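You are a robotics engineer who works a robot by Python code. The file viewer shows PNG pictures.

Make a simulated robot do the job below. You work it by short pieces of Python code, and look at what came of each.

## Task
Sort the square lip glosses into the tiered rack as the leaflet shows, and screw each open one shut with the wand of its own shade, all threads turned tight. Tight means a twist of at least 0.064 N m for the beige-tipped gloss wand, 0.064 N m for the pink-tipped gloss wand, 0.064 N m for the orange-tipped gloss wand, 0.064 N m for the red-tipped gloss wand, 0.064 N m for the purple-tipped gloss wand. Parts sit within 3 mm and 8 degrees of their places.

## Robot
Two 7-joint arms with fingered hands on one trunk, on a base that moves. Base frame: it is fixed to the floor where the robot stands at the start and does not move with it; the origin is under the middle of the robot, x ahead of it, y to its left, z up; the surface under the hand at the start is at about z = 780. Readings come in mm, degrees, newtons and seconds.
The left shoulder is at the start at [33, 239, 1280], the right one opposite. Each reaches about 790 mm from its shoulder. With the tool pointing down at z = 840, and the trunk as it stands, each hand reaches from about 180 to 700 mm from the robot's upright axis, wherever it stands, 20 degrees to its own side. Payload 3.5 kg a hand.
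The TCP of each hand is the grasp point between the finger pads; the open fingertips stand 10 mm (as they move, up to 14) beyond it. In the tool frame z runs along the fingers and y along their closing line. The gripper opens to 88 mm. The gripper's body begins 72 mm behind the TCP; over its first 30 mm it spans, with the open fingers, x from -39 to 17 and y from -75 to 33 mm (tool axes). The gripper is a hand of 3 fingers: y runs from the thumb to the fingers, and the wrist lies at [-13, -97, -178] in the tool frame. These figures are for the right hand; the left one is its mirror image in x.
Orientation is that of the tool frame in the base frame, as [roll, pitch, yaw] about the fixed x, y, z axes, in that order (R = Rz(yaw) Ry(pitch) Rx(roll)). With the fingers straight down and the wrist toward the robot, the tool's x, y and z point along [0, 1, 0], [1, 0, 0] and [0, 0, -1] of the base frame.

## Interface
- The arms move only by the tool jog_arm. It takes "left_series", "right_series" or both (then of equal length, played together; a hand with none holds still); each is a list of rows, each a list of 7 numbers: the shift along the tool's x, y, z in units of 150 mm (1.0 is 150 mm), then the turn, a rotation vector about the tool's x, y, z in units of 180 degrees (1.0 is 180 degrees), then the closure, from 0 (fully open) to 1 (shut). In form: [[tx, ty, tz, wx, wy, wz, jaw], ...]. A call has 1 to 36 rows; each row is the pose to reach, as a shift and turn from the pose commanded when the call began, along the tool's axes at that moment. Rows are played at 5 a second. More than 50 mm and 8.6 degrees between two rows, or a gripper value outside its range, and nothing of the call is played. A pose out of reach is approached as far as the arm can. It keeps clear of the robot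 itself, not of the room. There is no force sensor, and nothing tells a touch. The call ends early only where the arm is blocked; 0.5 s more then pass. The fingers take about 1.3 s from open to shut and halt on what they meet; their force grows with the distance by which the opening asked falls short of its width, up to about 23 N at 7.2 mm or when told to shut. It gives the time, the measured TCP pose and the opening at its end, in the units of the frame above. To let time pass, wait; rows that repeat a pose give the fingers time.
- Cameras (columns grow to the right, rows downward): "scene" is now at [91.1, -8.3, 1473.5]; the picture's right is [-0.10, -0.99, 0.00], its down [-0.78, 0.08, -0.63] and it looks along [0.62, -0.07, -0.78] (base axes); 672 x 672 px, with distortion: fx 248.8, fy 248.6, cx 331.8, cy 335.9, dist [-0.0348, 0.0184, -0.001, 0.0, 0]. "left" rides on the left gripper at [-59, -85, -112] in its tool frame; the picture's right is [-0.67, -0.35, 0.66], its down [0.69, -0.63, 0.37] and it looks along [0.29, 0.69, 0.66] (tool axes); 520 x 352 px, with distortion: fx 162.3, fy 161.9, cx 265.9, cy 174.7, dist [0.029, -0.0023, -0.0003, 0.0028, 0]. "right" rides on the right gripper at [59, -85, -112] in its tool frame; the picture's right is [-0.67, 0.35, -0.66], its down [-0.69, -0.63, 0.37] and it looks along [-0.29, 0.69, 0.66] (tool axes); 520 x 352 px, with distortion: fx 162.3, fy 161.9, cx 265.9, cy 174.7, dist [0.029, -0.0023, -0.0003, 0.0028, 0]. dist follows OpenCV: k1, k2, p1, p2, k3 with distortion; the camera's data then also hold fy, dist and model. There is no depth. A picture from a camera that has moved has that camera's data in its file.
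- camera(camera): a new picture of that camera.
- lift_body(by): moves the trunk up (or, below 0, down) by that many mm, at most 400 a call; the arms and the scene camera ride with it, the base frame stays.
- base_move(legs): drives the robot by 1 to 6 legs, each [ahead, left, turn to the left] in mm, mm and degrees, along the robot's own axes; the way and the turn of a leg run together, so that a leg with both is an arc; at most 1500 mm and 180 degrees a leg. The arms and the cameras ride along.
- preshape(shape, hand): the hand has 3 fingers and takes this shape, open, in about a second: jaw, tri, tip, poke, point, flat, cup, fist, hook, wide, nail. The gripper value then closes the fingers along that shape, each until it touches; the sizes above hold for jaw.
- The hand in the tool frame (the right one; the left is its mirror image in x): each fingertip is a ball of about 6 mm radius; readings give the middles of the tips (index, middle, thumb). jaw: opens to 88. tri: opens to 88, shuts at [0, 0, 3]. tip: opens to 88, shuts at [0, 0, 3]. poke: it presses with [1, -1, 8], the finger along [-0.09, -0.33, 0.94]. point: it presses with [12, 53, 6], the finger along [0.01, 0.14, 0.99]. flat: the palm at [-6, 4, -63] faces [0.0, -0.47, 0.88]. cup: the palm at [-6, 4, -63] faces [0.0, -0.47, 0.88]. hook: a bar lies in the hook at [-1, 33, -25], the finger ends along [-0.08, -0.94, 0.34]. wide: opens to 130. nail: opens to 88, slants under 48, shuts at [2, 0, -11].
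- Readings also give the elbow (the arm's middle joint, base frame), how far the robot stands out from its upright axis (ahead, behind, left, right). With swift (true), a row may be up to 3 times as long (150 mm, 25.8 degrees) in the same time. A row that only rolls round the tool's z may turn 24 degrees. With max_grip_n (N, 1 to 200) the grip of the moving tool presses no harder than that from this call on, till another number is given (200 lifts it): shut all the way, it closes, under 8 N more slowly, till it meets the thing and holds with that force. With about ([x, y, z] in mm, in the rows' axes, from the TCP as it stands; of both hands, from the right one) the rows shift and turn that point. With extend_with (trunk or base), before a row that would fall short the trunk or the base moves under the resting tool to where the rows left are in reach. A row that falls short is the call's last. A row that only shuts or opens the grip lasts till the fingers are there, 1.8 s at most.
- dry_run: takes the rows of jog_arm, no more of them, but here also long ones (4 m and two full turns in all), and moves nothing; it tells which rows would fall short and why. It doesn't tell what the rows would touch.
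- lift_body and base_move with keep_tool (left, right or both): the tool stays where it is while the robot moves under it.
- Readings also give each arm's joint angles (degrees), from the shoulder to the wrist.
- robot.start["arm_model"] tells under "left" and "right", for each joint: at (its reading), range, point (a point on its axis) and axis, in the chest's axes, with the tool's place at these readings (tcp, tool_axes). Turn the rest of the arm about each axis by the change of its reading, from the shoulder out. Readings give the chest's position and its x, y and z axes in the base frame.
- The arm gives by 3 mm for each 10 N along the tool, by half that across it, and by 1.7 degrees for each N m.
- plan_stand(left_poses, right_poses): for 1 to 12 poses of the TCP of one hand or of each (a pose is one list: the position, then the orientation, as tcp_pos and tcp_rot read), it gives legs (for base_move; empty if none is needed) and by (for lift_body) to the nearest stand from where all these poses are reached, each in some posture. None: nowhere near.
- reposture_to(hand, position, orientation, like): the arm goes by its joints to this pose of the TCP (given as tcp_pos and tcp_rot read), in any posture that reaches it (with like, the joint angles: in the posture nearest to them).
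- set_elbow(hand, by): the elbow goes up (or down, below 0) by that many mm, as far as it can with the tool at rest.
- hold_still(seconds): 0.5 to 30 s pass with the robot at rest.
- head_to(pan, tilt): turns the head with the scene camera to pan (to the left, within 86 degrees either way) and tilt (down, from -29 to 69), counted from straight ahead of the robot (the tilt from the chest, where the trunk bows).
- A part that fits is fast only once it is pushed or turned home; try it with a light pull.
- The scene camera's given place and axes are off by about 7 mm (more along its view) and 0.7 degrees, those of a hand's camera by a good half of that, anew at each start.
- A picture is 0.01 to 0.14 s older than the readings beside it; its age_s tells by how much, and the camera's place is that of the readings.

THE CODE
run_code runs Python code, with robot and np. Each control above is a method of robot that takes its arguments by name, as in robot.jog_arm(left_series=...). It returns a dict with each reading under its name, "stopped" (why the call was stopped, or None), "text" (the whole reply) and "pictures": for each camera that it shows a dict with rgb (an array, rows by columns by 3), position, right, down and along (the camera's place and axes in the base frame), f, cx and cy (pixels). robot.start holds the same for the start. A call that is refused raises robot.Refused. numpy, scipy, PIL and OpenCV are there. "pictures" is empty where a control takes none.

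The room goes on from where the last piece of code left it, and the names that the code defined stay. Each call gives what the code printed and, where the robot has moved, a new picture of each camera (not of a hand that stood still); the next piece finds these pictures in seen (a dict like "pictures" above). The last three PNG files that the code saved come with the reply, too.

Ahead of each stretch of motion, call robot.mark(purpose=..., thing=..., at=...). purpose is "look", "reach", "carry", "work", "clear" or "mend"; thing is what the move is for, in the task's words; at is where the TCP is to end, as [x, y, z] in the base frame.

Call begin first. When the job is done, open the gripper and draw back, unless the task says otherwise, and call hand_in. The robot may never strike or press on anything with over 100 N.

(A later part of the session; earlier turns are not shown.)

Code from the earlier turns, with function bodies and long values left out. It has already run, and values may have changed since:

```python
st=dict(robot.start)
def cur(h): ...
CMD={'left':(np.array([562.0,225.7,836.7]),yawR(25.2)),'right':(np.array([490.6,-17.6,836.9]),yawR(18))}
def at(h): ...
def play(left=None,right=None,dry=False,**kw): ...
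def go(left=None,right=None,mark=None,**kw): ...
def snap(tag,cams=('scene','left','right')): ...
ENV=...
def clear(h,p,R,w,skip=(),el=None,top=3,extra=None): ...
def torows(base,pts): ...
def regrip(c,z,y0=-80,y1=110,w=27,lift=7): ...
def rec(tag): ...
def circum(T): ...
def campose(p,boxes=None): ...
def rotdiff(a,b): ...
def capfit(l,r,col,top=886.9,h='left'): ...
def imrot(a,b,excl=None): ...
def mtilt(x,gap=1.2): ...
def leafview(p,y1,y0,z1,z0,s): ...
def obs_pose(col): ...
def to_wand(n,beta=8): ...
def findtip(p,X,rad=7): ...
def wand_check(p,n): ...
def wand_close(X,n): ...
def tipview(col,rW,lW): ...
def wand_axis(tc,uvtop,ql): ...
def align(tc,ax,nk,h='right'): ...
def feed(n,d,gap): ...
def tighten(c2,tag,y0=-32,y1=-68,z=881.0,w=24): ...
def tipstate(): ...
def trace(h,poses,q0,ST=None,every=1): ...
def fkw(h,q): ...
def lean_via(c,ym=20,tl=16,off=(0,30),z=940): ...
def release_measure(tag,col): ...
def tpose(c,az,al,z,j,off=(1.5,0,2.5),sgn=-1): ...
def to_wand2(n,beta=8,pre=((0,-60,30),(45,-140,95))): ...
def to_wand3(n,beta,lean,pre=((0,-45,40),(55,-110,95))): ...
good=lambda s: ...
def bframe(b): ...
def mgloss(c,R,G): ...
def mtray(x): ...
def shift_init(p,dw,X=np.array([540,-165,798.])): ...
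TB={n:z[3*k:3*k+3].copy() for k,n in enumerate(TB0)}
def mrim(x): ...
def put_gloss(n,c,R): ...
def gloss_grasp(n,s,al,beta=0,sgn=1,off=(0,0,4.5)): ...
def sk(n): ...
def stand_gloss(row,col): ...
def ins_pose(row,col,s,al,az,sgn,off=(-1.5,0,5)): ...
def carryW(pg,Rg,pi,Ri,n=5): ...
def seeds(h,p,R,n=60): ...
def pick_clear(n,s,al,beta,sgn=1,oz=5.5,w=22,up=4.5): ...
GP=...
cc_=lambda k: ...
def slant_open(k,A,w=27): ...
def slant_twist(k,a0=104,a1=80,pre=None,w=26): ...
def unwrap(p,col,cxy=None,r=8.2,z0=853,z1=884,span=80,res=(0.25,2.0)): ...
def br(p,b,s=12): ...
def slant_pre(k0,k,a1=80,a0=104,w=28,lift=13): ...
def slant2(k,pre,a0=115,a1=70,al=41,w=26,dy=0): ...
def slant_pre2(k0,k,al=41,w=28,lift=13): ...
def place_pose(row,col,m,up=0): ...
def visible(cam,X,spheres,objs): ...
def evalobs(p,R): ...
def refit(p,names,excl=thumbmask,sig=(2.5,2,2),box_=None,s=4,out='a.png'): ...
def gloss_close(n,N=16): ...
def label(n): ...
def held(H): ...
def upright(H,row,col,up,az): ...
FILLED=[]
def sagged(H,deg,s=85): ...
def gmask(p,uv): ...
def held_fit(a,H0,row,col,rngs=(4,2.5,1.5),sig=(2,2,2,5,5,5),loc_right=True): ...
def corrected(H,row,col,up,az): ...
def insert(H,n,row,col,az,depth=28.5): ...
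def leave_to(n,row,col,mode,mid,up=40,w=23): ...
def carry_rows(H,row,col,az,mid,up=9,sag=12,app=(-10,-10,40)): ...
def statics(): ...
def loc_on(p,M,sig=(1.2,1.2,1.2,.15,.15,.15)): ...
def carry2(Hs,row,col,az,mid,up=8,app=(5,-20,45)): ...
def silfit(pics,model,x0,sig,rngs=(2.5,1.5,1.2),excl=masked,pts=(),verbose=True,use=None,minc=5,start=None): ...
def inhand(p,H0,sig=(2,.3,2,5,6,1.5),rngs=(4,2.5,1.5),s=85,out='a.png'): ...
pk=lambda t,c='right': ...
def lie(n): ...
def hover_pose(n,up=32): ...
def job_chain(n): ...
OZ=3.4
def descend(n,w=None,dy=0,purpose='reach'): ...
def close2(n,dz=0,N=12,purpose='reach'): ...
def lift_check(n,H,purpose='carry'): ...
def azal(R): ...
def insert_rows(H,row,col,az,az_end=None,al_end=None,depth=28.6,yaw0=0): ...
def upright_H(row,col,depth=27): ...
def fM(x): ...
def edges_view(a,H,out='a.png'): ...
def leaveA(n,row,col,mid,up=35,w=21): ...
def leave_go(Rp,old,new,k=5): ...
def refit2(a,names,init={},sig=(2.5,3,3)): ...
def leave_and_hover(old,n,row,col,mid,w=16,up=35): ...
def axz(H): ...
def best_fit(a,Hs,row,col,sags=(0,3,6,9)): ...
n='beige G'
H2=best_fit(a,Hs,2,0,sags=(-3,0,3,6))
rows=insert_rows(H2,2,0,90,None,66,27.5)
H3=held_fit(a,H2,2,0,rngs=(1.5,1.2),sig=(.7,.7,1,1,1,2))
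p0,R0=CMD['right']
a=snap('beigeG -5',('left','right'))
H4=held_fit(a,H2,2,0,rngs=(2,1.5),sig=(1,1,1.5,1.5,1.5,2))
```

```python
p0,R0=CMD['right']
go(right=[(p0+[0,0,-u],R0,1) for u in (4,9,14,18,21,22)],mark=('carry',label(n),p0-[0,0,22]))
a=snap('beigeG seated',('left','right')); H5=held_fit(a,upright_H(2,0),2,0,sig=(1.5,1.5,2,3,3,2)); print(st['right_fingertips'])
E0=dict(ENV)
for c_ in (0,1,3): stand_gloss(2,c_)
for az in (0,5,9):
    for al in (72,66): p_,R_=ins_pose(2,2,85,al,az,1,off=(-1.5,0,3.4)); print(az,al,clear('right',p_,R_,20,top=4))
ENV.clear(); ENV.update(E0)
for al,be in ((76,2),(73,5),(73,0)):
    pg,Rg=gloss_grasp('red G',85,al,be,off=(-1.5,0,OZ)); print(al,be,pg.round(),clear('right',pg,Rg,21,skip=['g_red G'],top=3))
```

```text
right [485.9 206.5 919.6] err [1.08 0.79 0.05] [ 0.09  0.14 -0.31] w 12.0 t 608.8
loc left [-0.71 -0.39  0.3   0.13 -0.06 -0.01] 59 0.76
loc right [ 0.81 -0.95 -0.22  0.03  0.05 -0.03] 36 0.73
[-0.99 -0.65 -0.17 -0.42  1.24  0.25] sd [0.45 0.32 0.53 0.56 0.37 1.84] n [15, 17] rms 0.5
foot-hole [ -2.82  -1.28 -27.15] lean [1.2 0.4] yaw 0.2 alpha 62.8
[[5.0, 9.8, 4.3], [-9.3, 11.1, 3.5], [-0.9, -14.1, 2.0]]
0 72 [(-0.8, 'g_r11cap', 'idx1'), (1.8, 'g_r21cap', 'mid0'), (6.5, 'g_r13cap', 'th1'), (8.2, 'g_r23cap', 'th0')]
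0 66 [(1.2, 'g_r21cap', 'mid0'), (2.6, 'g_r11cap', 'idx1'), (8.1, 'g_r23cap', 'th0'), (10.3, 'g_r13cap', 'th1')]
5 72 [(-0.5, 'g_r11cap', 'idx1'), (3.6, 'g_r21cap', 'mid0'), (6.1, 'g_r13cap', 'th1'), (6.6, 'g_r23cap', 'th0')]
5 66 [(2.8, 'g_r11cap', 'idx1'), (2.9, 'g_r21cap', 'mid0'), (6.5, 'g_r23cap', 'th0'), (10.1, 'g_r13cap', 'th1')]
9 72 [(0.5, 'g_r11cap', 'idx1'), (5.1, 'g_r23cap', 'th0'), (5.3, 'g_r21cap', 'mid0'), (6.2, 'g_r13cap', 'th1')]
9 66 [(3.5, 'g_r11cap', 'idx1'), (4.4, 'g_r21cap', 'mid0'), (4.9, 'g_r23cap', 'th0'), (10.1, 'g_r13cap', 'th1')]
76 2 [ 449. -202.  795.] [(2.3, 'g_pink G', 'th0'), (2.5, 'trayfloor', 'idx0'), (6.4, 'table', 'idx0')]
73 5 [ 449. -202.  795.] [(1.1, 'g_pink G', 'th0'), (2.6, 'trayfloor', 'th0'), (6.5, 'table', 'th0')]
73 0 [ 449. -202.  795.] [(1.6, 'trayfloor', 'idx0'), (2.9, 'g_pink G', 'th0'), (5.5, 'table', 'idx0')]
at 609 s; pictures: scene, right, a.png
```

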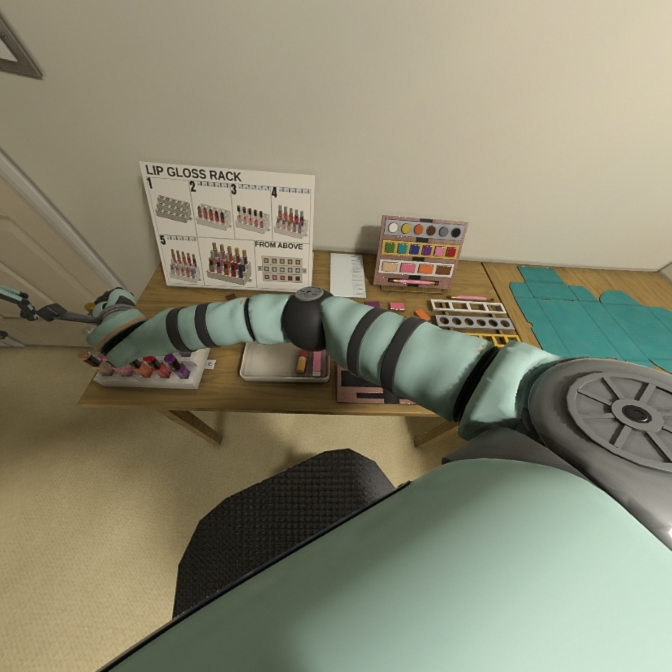

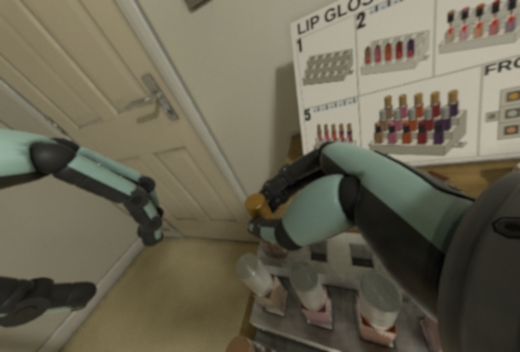

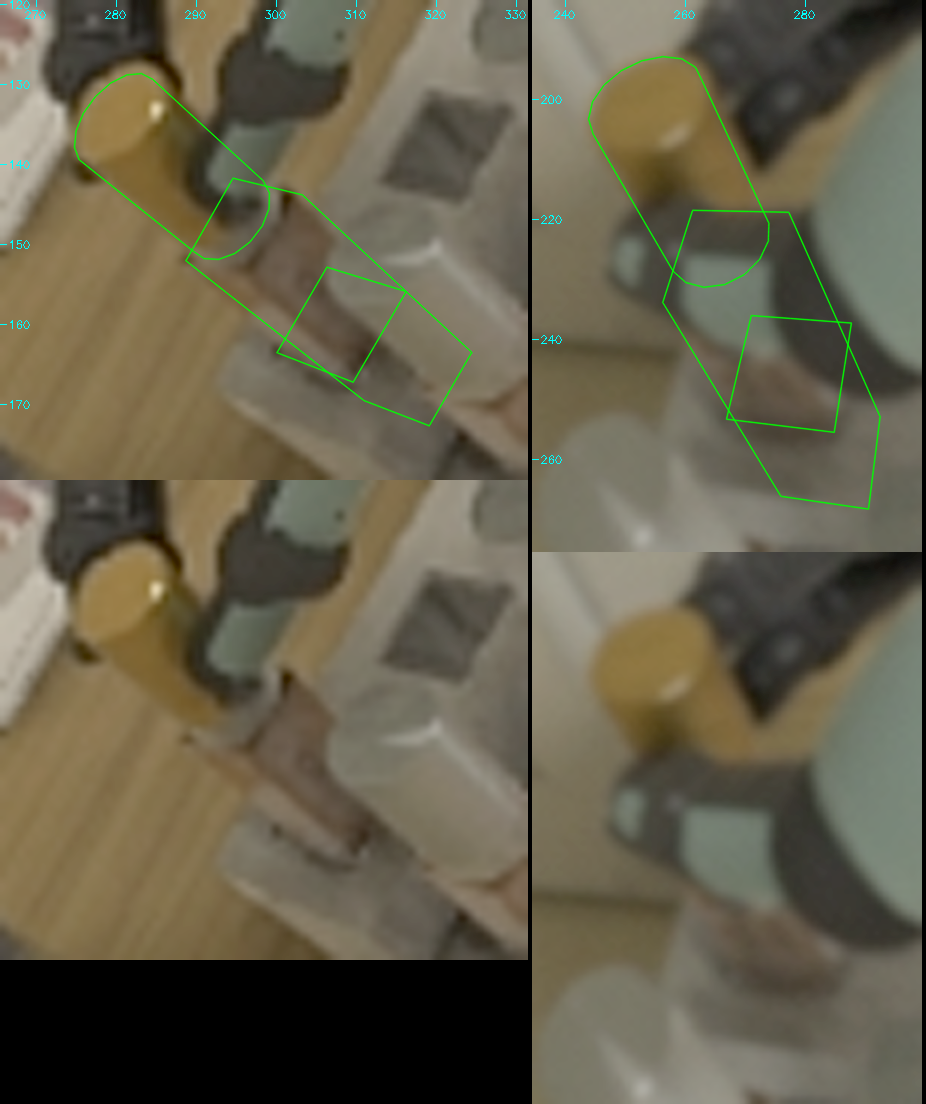

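```python
TB.pop('beige G',None); names=list(TB); n='red G'; GP[n]=(85,76,2)
Rp=leave_to(n,2,0,'C',(485,-20,965),up=35,w=21); print(play(None,Rp,dry=True)); print(FILLED)
```

```text
24 (0, (14.5, 'g_r10cap', 'th0')) (0, (16.6, 'g_r20cap', 'mid0')) (62, 0) (array([ 220., -446.,  842.,  295.]), np.float64(283.0), np.float64(559.0))
True
[(1, 0), (1, 1), (1, 2), (1, 3), (1, 4), (2, 0)]
at 609 s; pictures: scene
```

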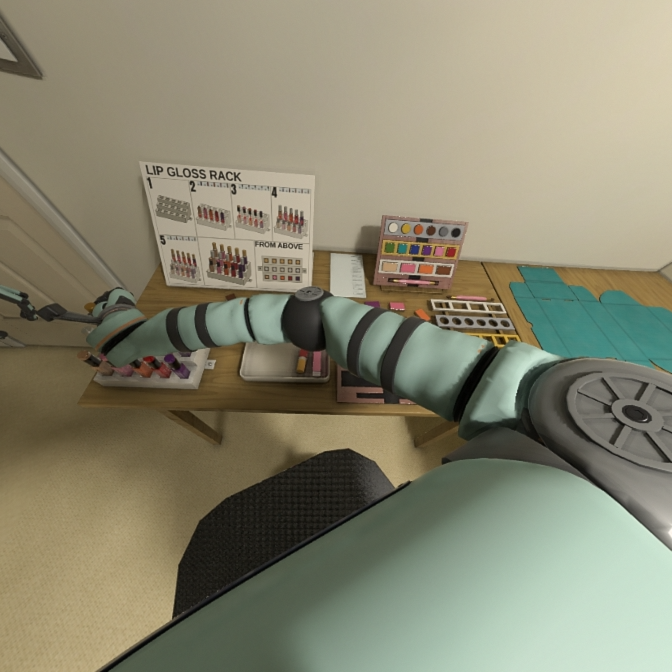

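```python
pg,Rg=gloss_grasp(n,*GP[n],off=(-1.5,0,OZ)); assert play(None,Rp+[(pg,Rg,Rp[-1][2])],dry=True)
robot.mark(purpose='clear',thing=label('beige G'),at=[float(v) for v in Rp[0][0]]); play(None,Rp[:1])
go(right=Rp[1:],mark=('reach',label(n),pg))
a=snap('hover redG'); r_=refit(a['right'],['red G','pink G'],excl=gmask,sig=(1.5,1.5,1.5)); print(st['right_joint angles'],st['right_elbow'])
```

```text
right [485.7 206.5 919.7] err [0.88 0.79 0.15] [ 0.09  0.14 -0.31] w 20.5 t 610.0
right [ 449.4 -202.2  829.6] err [ 0.49 -0.11 -0.83] [-0.06 -0.    0.01] w 21.3 t 615.7
red G [-3.6  0.7  0.5]
pink G [ 2.   0.2 -0.4]
[78.7, 63.9, -99.4, 133.4, 33.0, -53.8, 69.5] [501.0, -541.8, 1137.1]
at 616 s; pictures: scene, right, a.png
```

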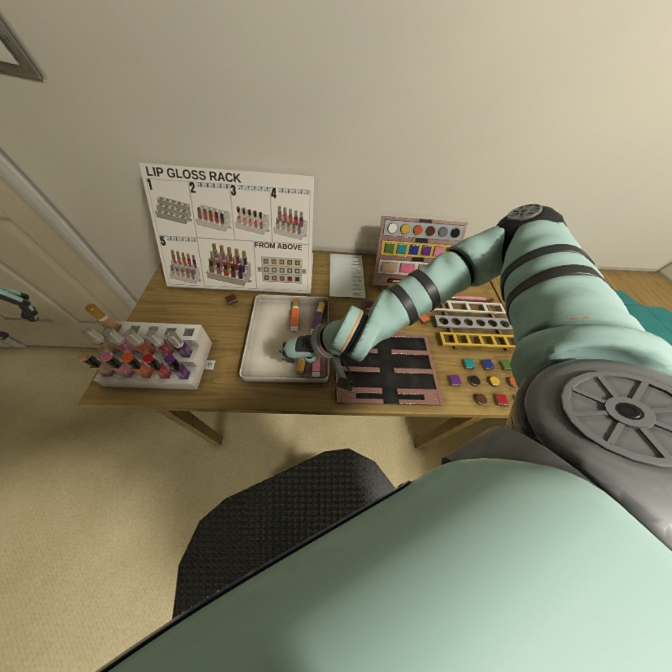

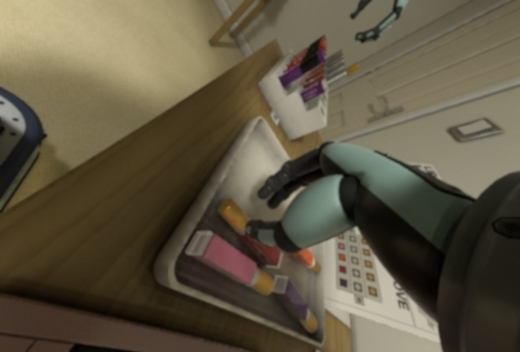

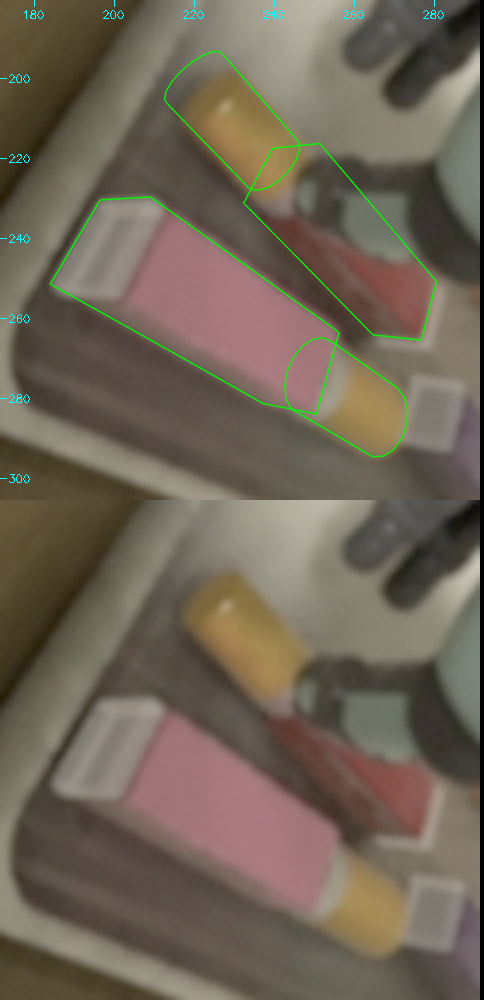

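```python
old=TB['red G'].copy(); TB['red G']=old+[2.5,0,0]
r_=refit(a['right'],['red G','pink G'],excl=gmask,sig=(1.5,1.5,1.5)); print(r_, old)
```

```text
red G [ 0.4 -0.2  0.4]
pink G [ 2.   0.2 -0.4]
{'red G': array([ 538.7 , -210.25,  175.07]), 'pink G': array([ 431.2 , -240.25,    1.31])} [ 535.82 -210.08  174.68]
at 616 s; pictures: a.png
```

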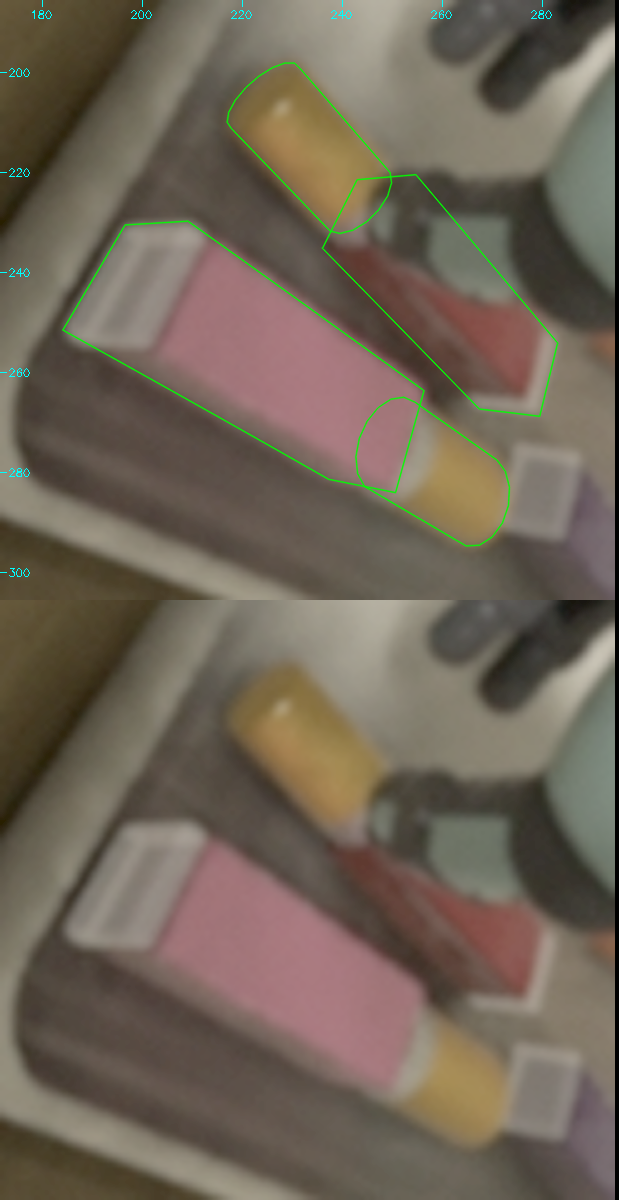

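```python
TB['red G']=(r_['red G']*.65+old*.35); TB['pink G']=(TB['pink G']+r_['pink G'])/2
for nm in names: put_gloss(nm,*lie(nm))
g=descend(n,None,dy=.3)
```

```text
[(1.6, 'g_pink G', 'th0'), (2.5, 'trayfloor', 'idx0'), (6.4, 'table', 'idx0')]
right [ 450.1 -202.1  795.8] err [-0.35  0.12 -0.13] [-0.06 -0.   -0.35] w 21.3 t 617.4
off target [-0.6  0.2  0.4] [[5.3, 15.9, 4.6], [-8.0, 15.9, 3.2], [-0.2, -18.5, 1.4]]
cam shift (array([-0.2, -0.6, -0.8]), array([ 0.  ,  0.01, -0.12]), 43) cap in tool [-2.4  0.2  3.2]
at 617 s; pictures: scene, right, a.png
```

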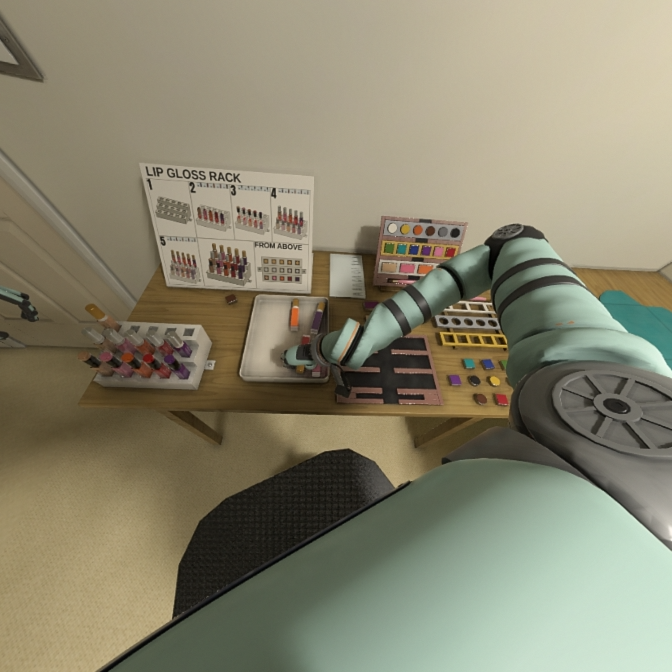

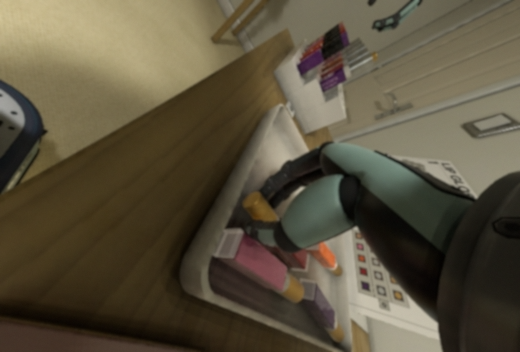

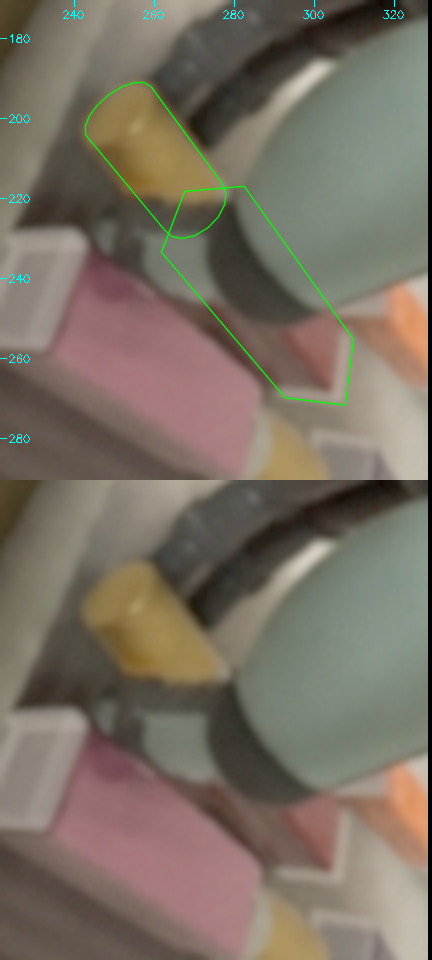

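```python
H=close2(n,0); T,R=cur('right'); c,Rb=lie(n); Hk=(R.T@(c-T),R.T@Rb); print('kinematic axis z',axz(Hk))
if min(axz(H),axz(Hk))<4.5:
    H1=lift_check(n,H if axz(H)<4.5 else Hk); print(st['right_fingertips'])
```

```text
right [ 450.  -202.1  795.7] err [-0.45  0.12 -0.23] [-0.06 -0.   -0.35] w 13.2 t 618.5
[[5.5, 10.8, 2.5], [-9.0, 11.3, 2.3], [0.2, -13.8, 1.9]]
red G closed grip point in tool [-2.  -1.3  3.1] axis z at x=-2: 3.1 alpha 73.2 turn [ 0.2  2.8 -0.7] tips 24.8
kinematic axis z 3.78472412235438
right [ 450.1 -202.4  820.2] err [-0.35 -0.18 -0.73] [-0.05  0.1  -0.35] w 13.2 t 619.8
red G up grip point in tool [-2.2 -1.4  2.7] axis z at x=-2: 2.6 alpha 71.1 turn [-1.2 -2.  -0.6] tips 24.7
[[3.4, 10.5, 2.1], [-9.0, 11.3, 2.3], [0.2, -13.8, 1.9]]
at 620 s; pictures: scene, right, a.png
```

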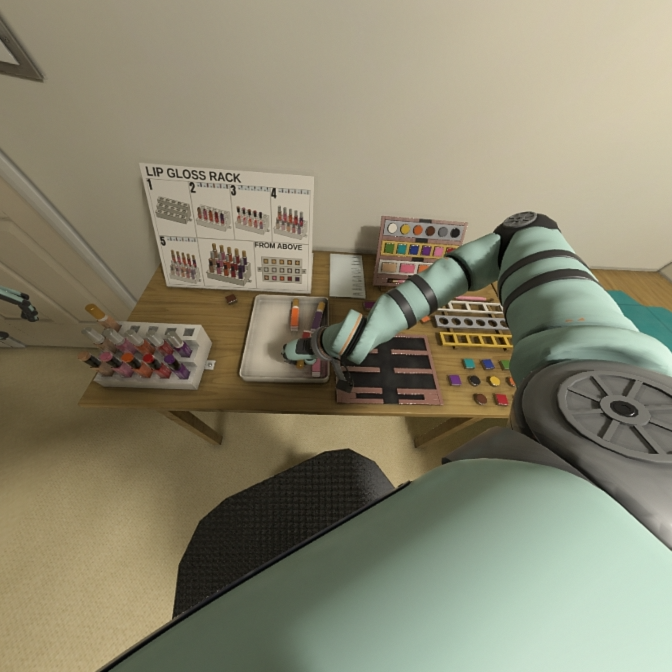

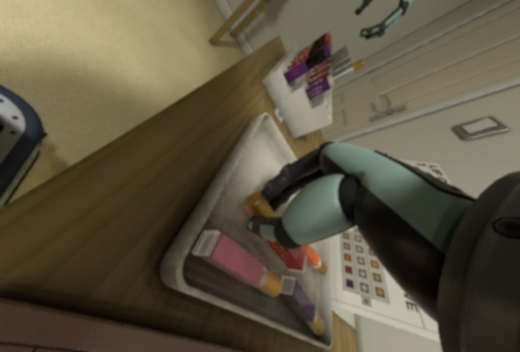

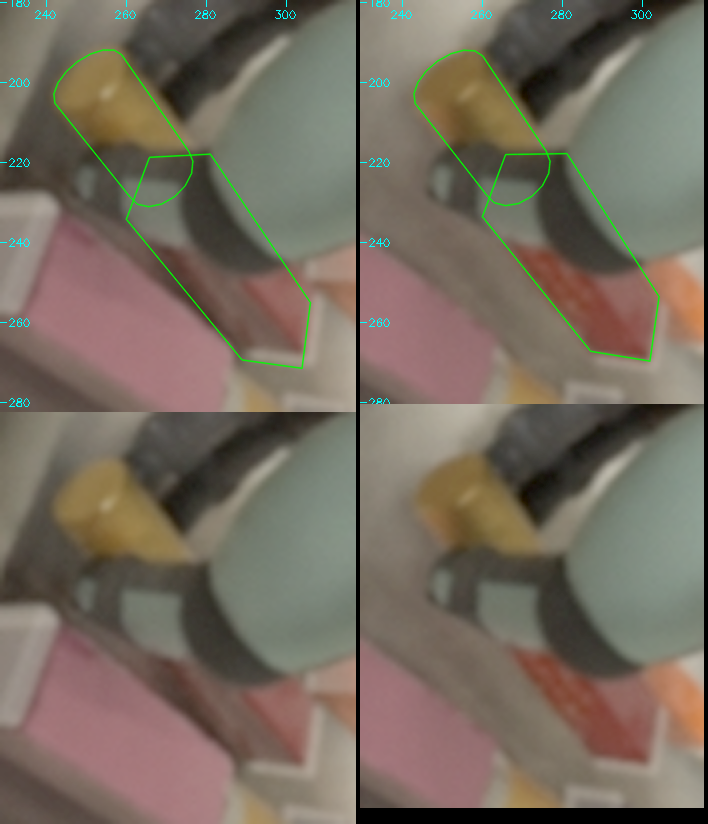

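```python
Hs=sagged(H1,0.5)
Rp=carry2(Hs,2,3,90,(485,-85,955),app=(5,-25,40))
go(right=Rp,mark=('carry',label(n),upright(Hs,2,3,-28,90)[0]))
a=snap('redG over',('left','right')); H2=best_fit(a,Hs,2,3,sags=(-3,0,3,6)); print(st['right_fingertips'])
```

```text
26 held (20, (18.1, 'tier2', 'held')) (162, 23) (array([ 220., -449.,  841.,  299.]), np.float64(280.0), np.float64(444.0)) True [(14.0, 'g_r13cap', 'th0'), (16.2, 'g_r14cap', 'th1'), (34.6, 'g_r12cap', 'th0')]
right [487.8  89.6 954. ] err [-0.35  1.25  0.02] [-0.06 -0.14  0.14] w 12.6 t 625.5
-3 99 n [46, 35] rms 0.46 foot-hole [ 0.55 -0.51  6.73] lean [0.3 1.8] yaw 0.4 alpha 72.3
0 99 n [46, 35] rms 0.46 foot-hole [ 0.56 -0.51  6.73] lean [0.3 1.7] yaw 0.4 alpha 72.3
3 97 n [45, 35] rms 0.47 foot-hole [ 0.58 -0.49  6.76] lean [0.3 1.7] yaw 0.4 alpha 72.3
6 96 n [45, 35] rms 0.48 foot-hole [ 0.58 -0.49  6.78] lean [0.3 1.7] yaw 0.4 alpha 72.3
loc left [-0.46 -0.48  0.05  0.19 -0.02 -0.02] 56 0.75
loc right [-0.65 -0.55  0.11  0.05 -0.05  0.03] 33 0.68
[-0.02 -0.03 -0.02  0.03 -0.01  0.15] sd [0.25 0.26 0.31 0.26 0.28 2.13] n [45, 35] rms 0.44
foot-hole [ 0.56 -0.5   6.7 ] lean [0.3 1.7] yaw 0.6 alpha 72.3
[[4.8, 11.2, 3.3], [-9.0, 11.3, 2.3], [-1.0, -14.5, 1.9]]
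at 625 s; pictures: scene, right, a.png, b.png
```

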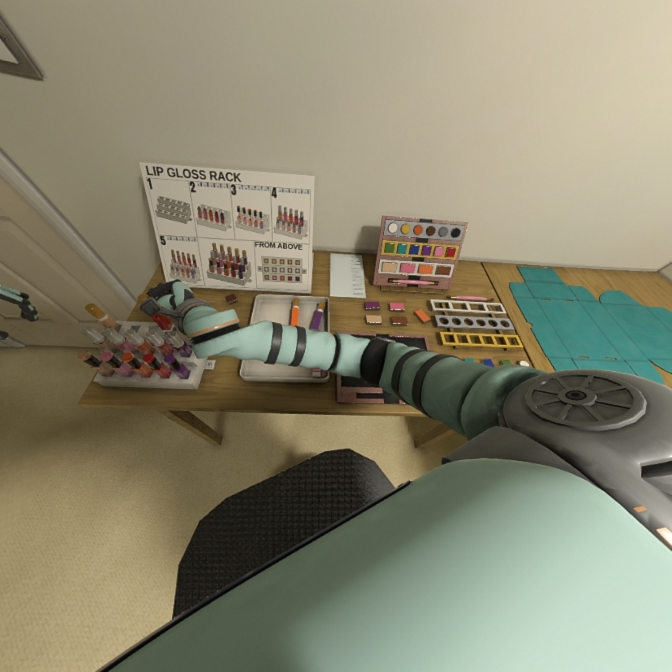

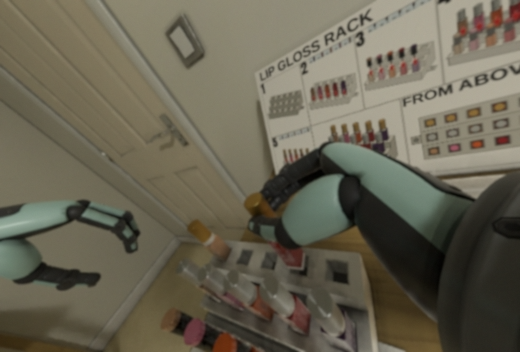

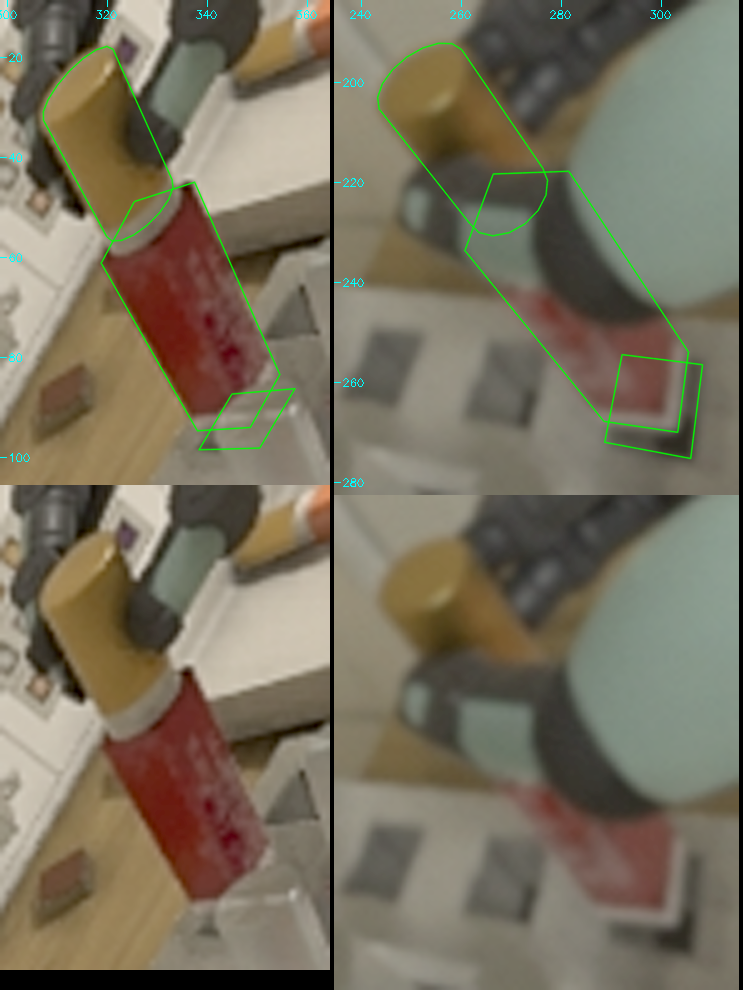

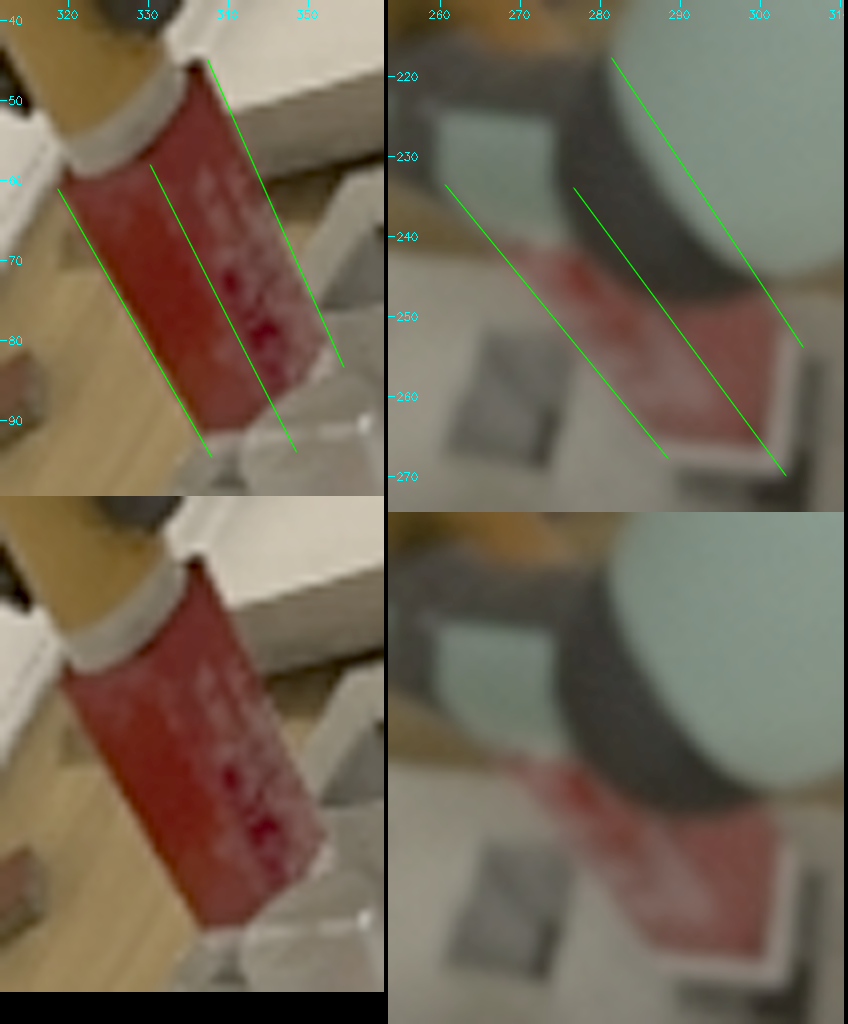

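```python
print(st['right_elbow'],st['right_joint angles'])
rows=insert_rows(H2,2,3,90,None,None,27.5); print(rows[0][0]-CMD['right'][0])
go(right=rows[:4],mark=('carry',label(n),rows[-1][0]))
a=snap('redG -4',('left','right')); H3=held_fit(a,H2,2,3,sig=(1.5,1.5,2,3,3,2)); print(st['right_fingertips'], (H3[0]-H2[0]).round(1),st['right_elbow'])
```

```text
[397.9, -358.2, 929.7] [50.2, 10.0, -48.6, 95.8, 5.3, -66.4, 149.1]
az,alpha [89.6 72.4] -> [89.6 72.4] clear (10, (16.7, 'g_r14cap', 'th1')) open [(14.7, 'g_r13cap', 'th0'), (16.0, 'g_r14cap', 'th1')]
[-1.08 -2.18 -1.75]
right [487.4  88.1 943.6] err [0.33 1.93 0.36] [0.13 0.18 0.07] w 12.6 t 626.7
loc left [-0.43 -0.4  -0.03  0.18 -0.02 -0.04] 51 0.73
loc right [-0.29 -0.82 -0.25  0.01 -0.04 -0.01] 38 0.77
[-1.74 -0.96 -0.76  0.24 -0.92  0.83] sd [0.25 0.27 0.31 0.27 0.27 1.69] n [39, 32] rms 0.45
foot-hole [-0.2   0.38 -4.4 ] lean [-0.6 -0.4] yaw 0.8 alpha 72.1
[[4.8, 11.2, 3.3], [-9.0, 11.3, 2.3], [-1.0, -14.5, 1.9]] [-0.9 -0.4 -0.3] [392.9, -367.4, 919.5]
at 627 s; pictures: scene, right, a.png
```

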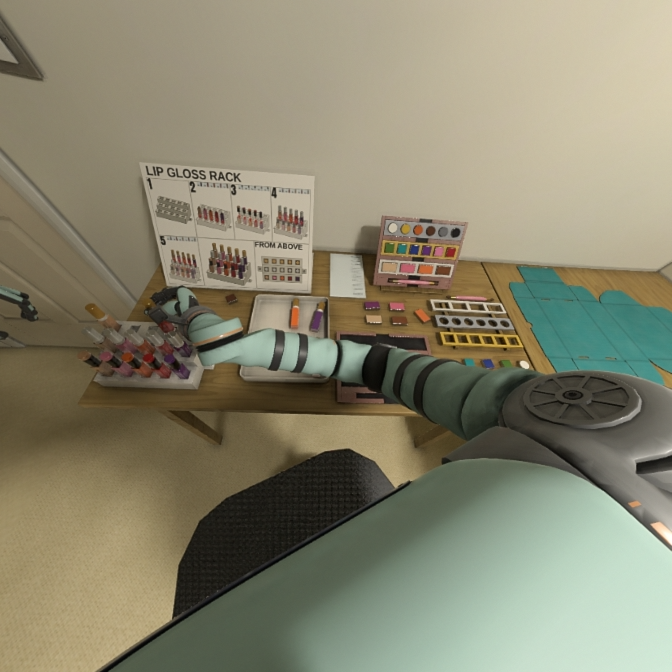

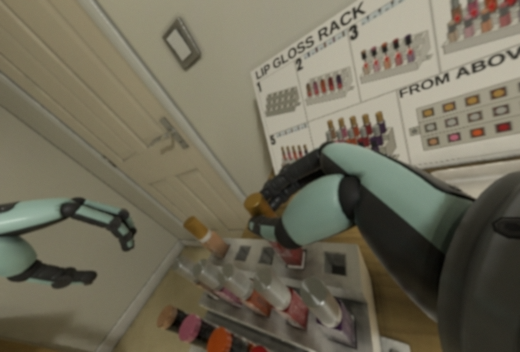

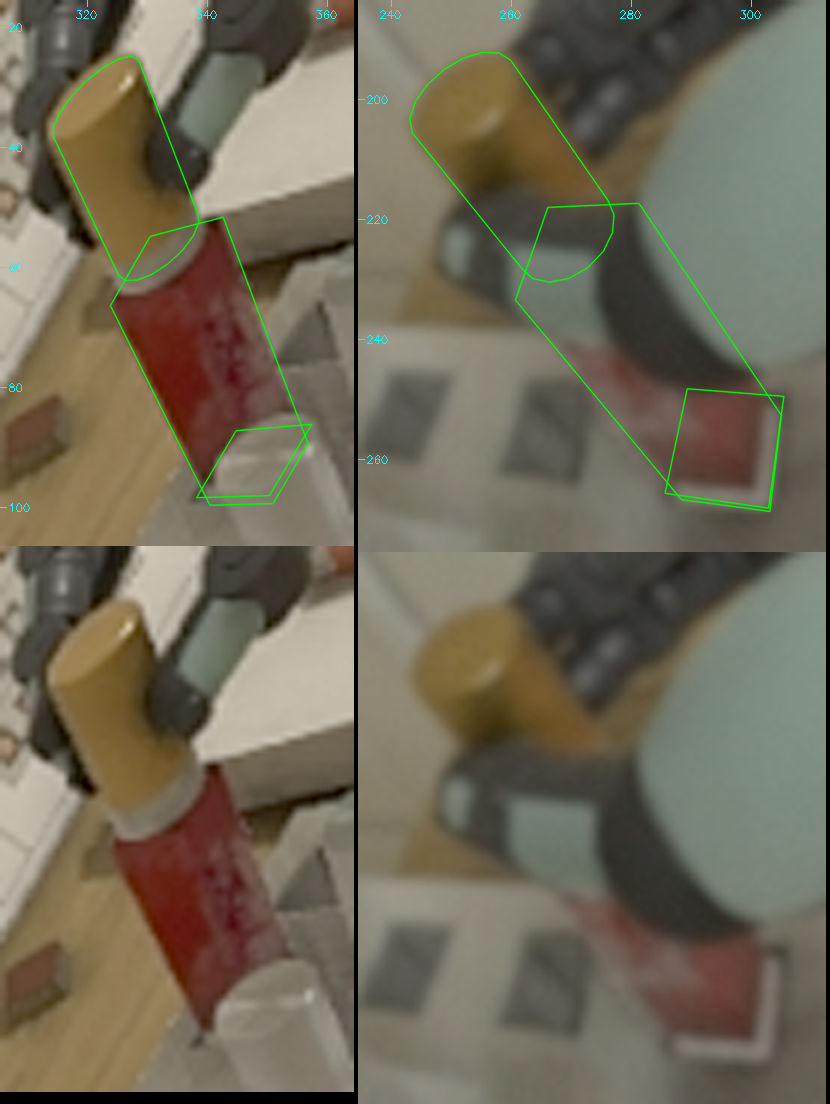

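```python
go(right=rows[4:],mark=('carry',label(n),rows[-1][0]))
a=snap('redG seated'); H5=held_fit(a,upright_H(2,3),2,3,sig=(1.5,1.5,2,3,3,2)); print(st['right_fingertips'],st['right_elbow'])
TB.pop('red G',None); names=list(TB)
for al,be in ((76,7),(76,10),(74,8)):
    pg,Rg=gloss_grasp('pink G',86,al,be,off=(-1.5,0,OZ))
    for w in (19,21): print(al,be,w,pg.round(),clear('right',pg,Rg,w,skip=['g_pink G'],top=3))
```

```text
right [488.   87.1 917.9] err [ 0.93  0.93 -1.84] [0.03 0.19 0.07] w 12.6 t 628.3
loc left [-0.6  -0.27  0.05  0.23 -0.03  0.01] 55 0.84
loc right [-0.33 -0.66  0.11  0.01 -0.22 -0.04] 32 1.0
[-0.33 -0.53 -0.    0.8  -0.37  0.16] sd [0.28 0.32 0.4  0.53 0.45 1.98] n [23, 18] rms 0.42
foot-hole [  0.21   0.66 -26.99] lean [-0.4 -0.8] yaw 0.2 alpha 71.6
[[4.8, 11.2, 3.3], [-9.0, 11.3, 2.3], [-1.0, -14.5, 1.9]] [383.8, -369.0, 915.2]
76 7 19 [ 516. -239.  796.] [(-0.7, 'trayR', 'th0'), (2.9, 'trayfloor', 'th0'), (6.8, 'table', 'th0')]
76 7 21 [ 516. -239.  796.] [(-1.7, 'trayR', 'th0'), (2.8, 'trayfloor', 'th0'), (6.7, 'table', 'th0')]
76 10 19 [ 516. -239.  796.] [(-1.6, 'trayR', 'th0'), (2.1, 'trayfloor', 'th0'), (6.0, 'table', 'th0')]
76 10 21 [ 516. -239.  796.] [(-2.6, 'trayR', 'th0'), (1.9, 'trayfloor', 'th0'), (5.8, 'table', 'th0')]
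74 8 19 [ 516. -239.  796.] [(-1.1, 'trayR', 'th0'), (2.7, 'trayfloor', 'th0'), (6.6, 'table', 'th0')]
74 8 21 [ 516. -239.  796.] [(-2.1, 'trayR', 'th0'), (2.5, 'trayfloor', 'th0'), (6.4, 'table', 'th0')]
at 628 s; pictures: scene, right, a.png
```

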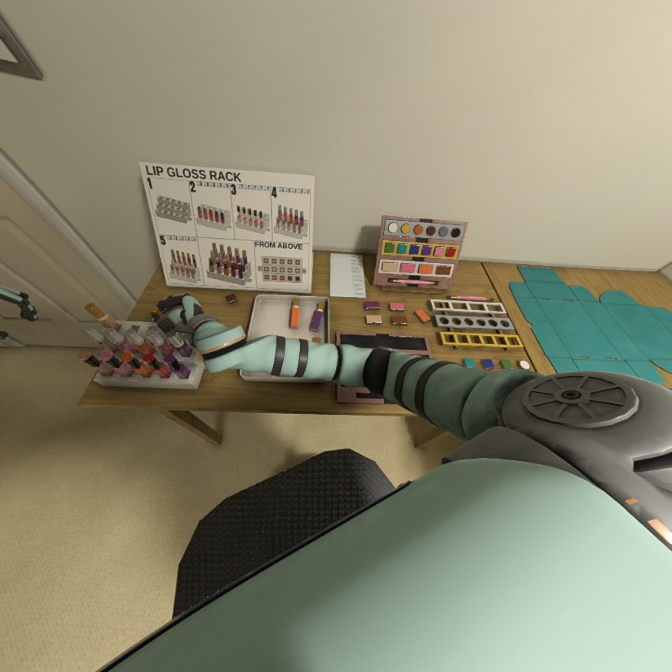

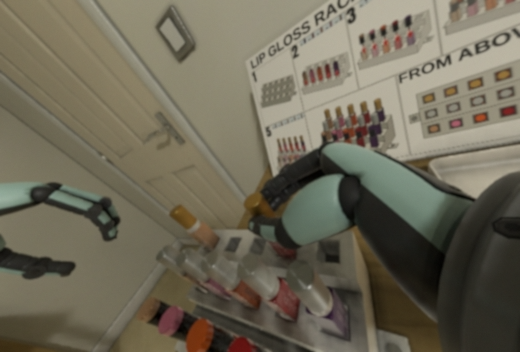

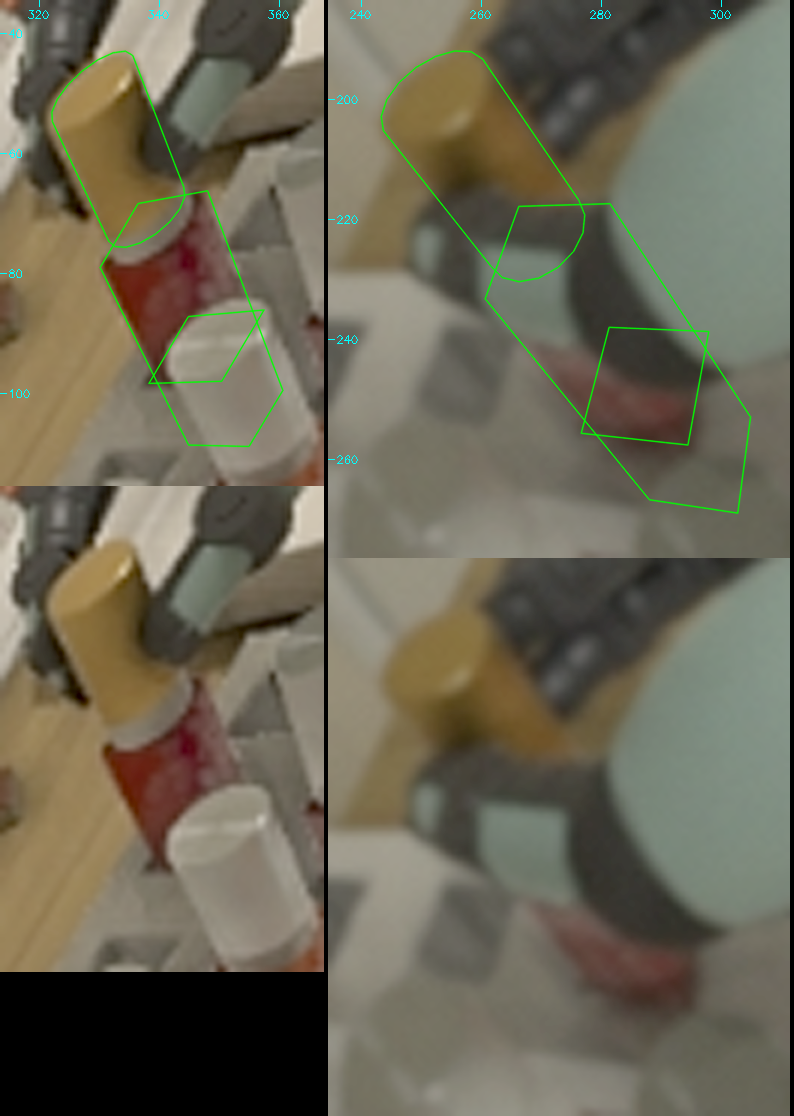

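```python
n='pink G'; GP[n]=(86,76,3); pg,Rg=gloss_grasp(n,*GP[n],off=(-1.5,0,OZ)); print(clear('right',pg+[0,1.5,0],Rg,20,top=4))
Rp=leave_to(n,2,3,'C',(505,-90,955),up=35,w=21); assert play(None,Rp+[(pg,Rg,Rp[-1][2])],dry=True)
robot.mark(purpose='clear',thing=label('red G'),at=[float(v) for v in Rp[0][0]]); play(None,Rp[:1])
go(right=Rp[1:],mark=('reach',label(n),pg))
a=snap('hover pinkG'); r2=refit2(a,names,sig=(1.5,1.5,1.5)); print(st['right_joint angles'],st['right_elbow'])
```

```text
[(0.2, 'g_pink Gcap', 'th0'), (1.7, 'trayR', 'th0'), (2.5, 'trayfloor', 'mid0'), (6.4, 'table', 'mid0')]
23 (0, (14.3, 'g_r13cap', 'th0')) (0, (16.5, 'g_r23cap', 'mid0')) (173, 0) (array([ 294., -371.,  868.,  379.]), np.float64(377.0), np.float64(454.0))
right [487.9  87.2 918.1] err [ 0.83  1.03 -1.64] [0.13 0.18 0.07] w 19.6 t 629.5
right [ 515.7 -237.9  830.8] err [ 0.18  0.37 -0.36] [-0.09  0.12 -0.25] w 19.6 t 634.3
orange G [ 559.5 -175.1    3.2] [0.1 0.5 0.8]
purple G [ 551.6 -227.8   -9. ] [-1.9 -0.3  0.9]
pink G [ 428.8 -239.9    1.1] [-1.3  0.5 -0.5]
[105.9, 60.8, -136.5, 103.7, 11.7, 23.9, 72.4] [503.0, -497.4, 1227.3]
at 634 s; pictures: scene, right, a.png
```

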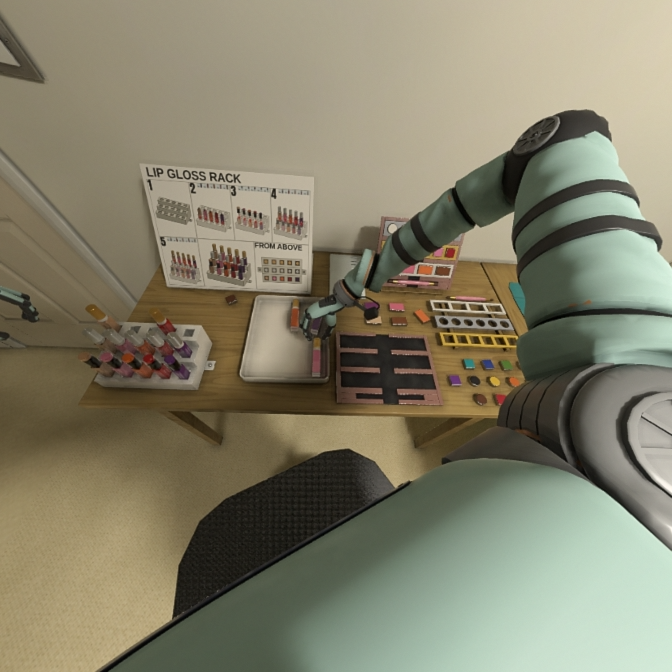

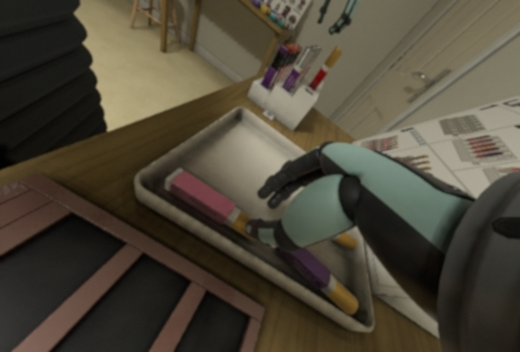

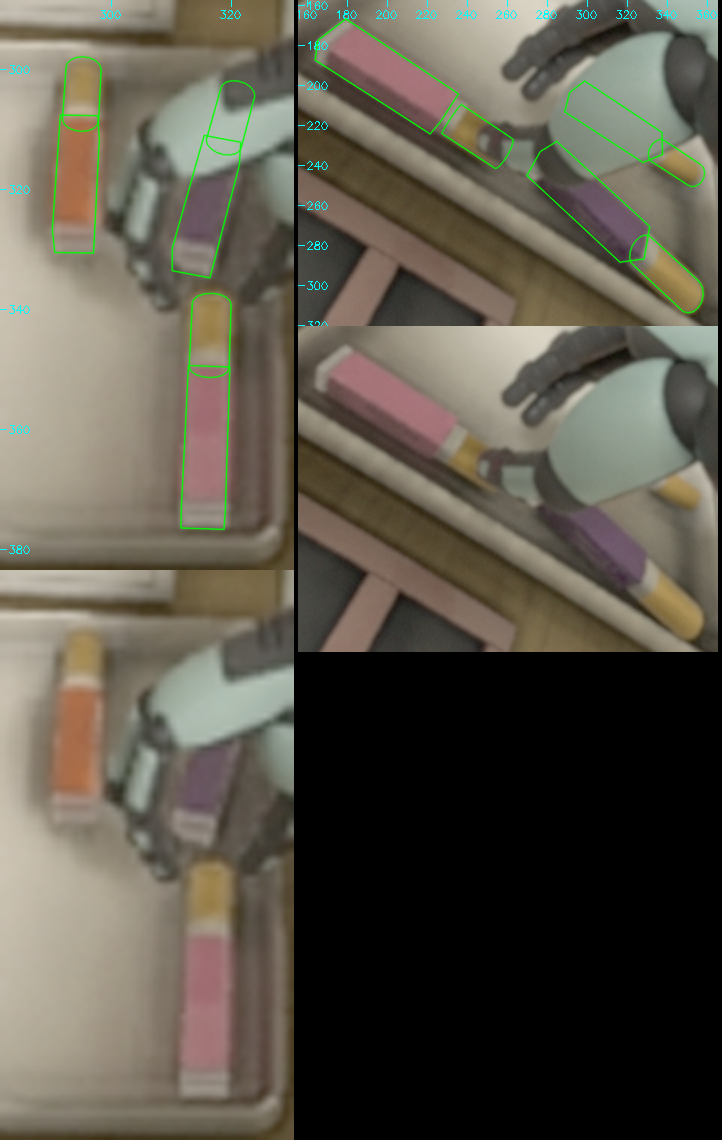

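```python
TB['pink G']=r2['pink G']; TB['orange G']=r2['orange G']; TB['purple G']=(TB['purple G']+r2['purple G'])/2
for nm in names: put_gloss(nm,*lie(nm))
g=descend(n,None,dy=2)
```

```text
[(1.0, 'trayR', 'th0'), (2.6, 'trayfloor', 'mid0'), (6.5, 'table', 'mid0')]
right [ 512.7 -235.5  795.1] err [-1.39  1.2  -1.27] [0.   0.22 0.08] w 20.1 t 636.0
off target [-1.5  1.  -1.1] [[5.4, 16.4, 4.3], [-9.0, 15.2, 2.9], [0.0, -17.2, 2.1]]
cam shift (array([ 1. ,  1. , -3.4]), array([-0.02,  0.  ,  3.65]), 106) cap in tool [-0.8 -3.7 -1.2]
at 636 s; pictures: scene, right, a.png
```

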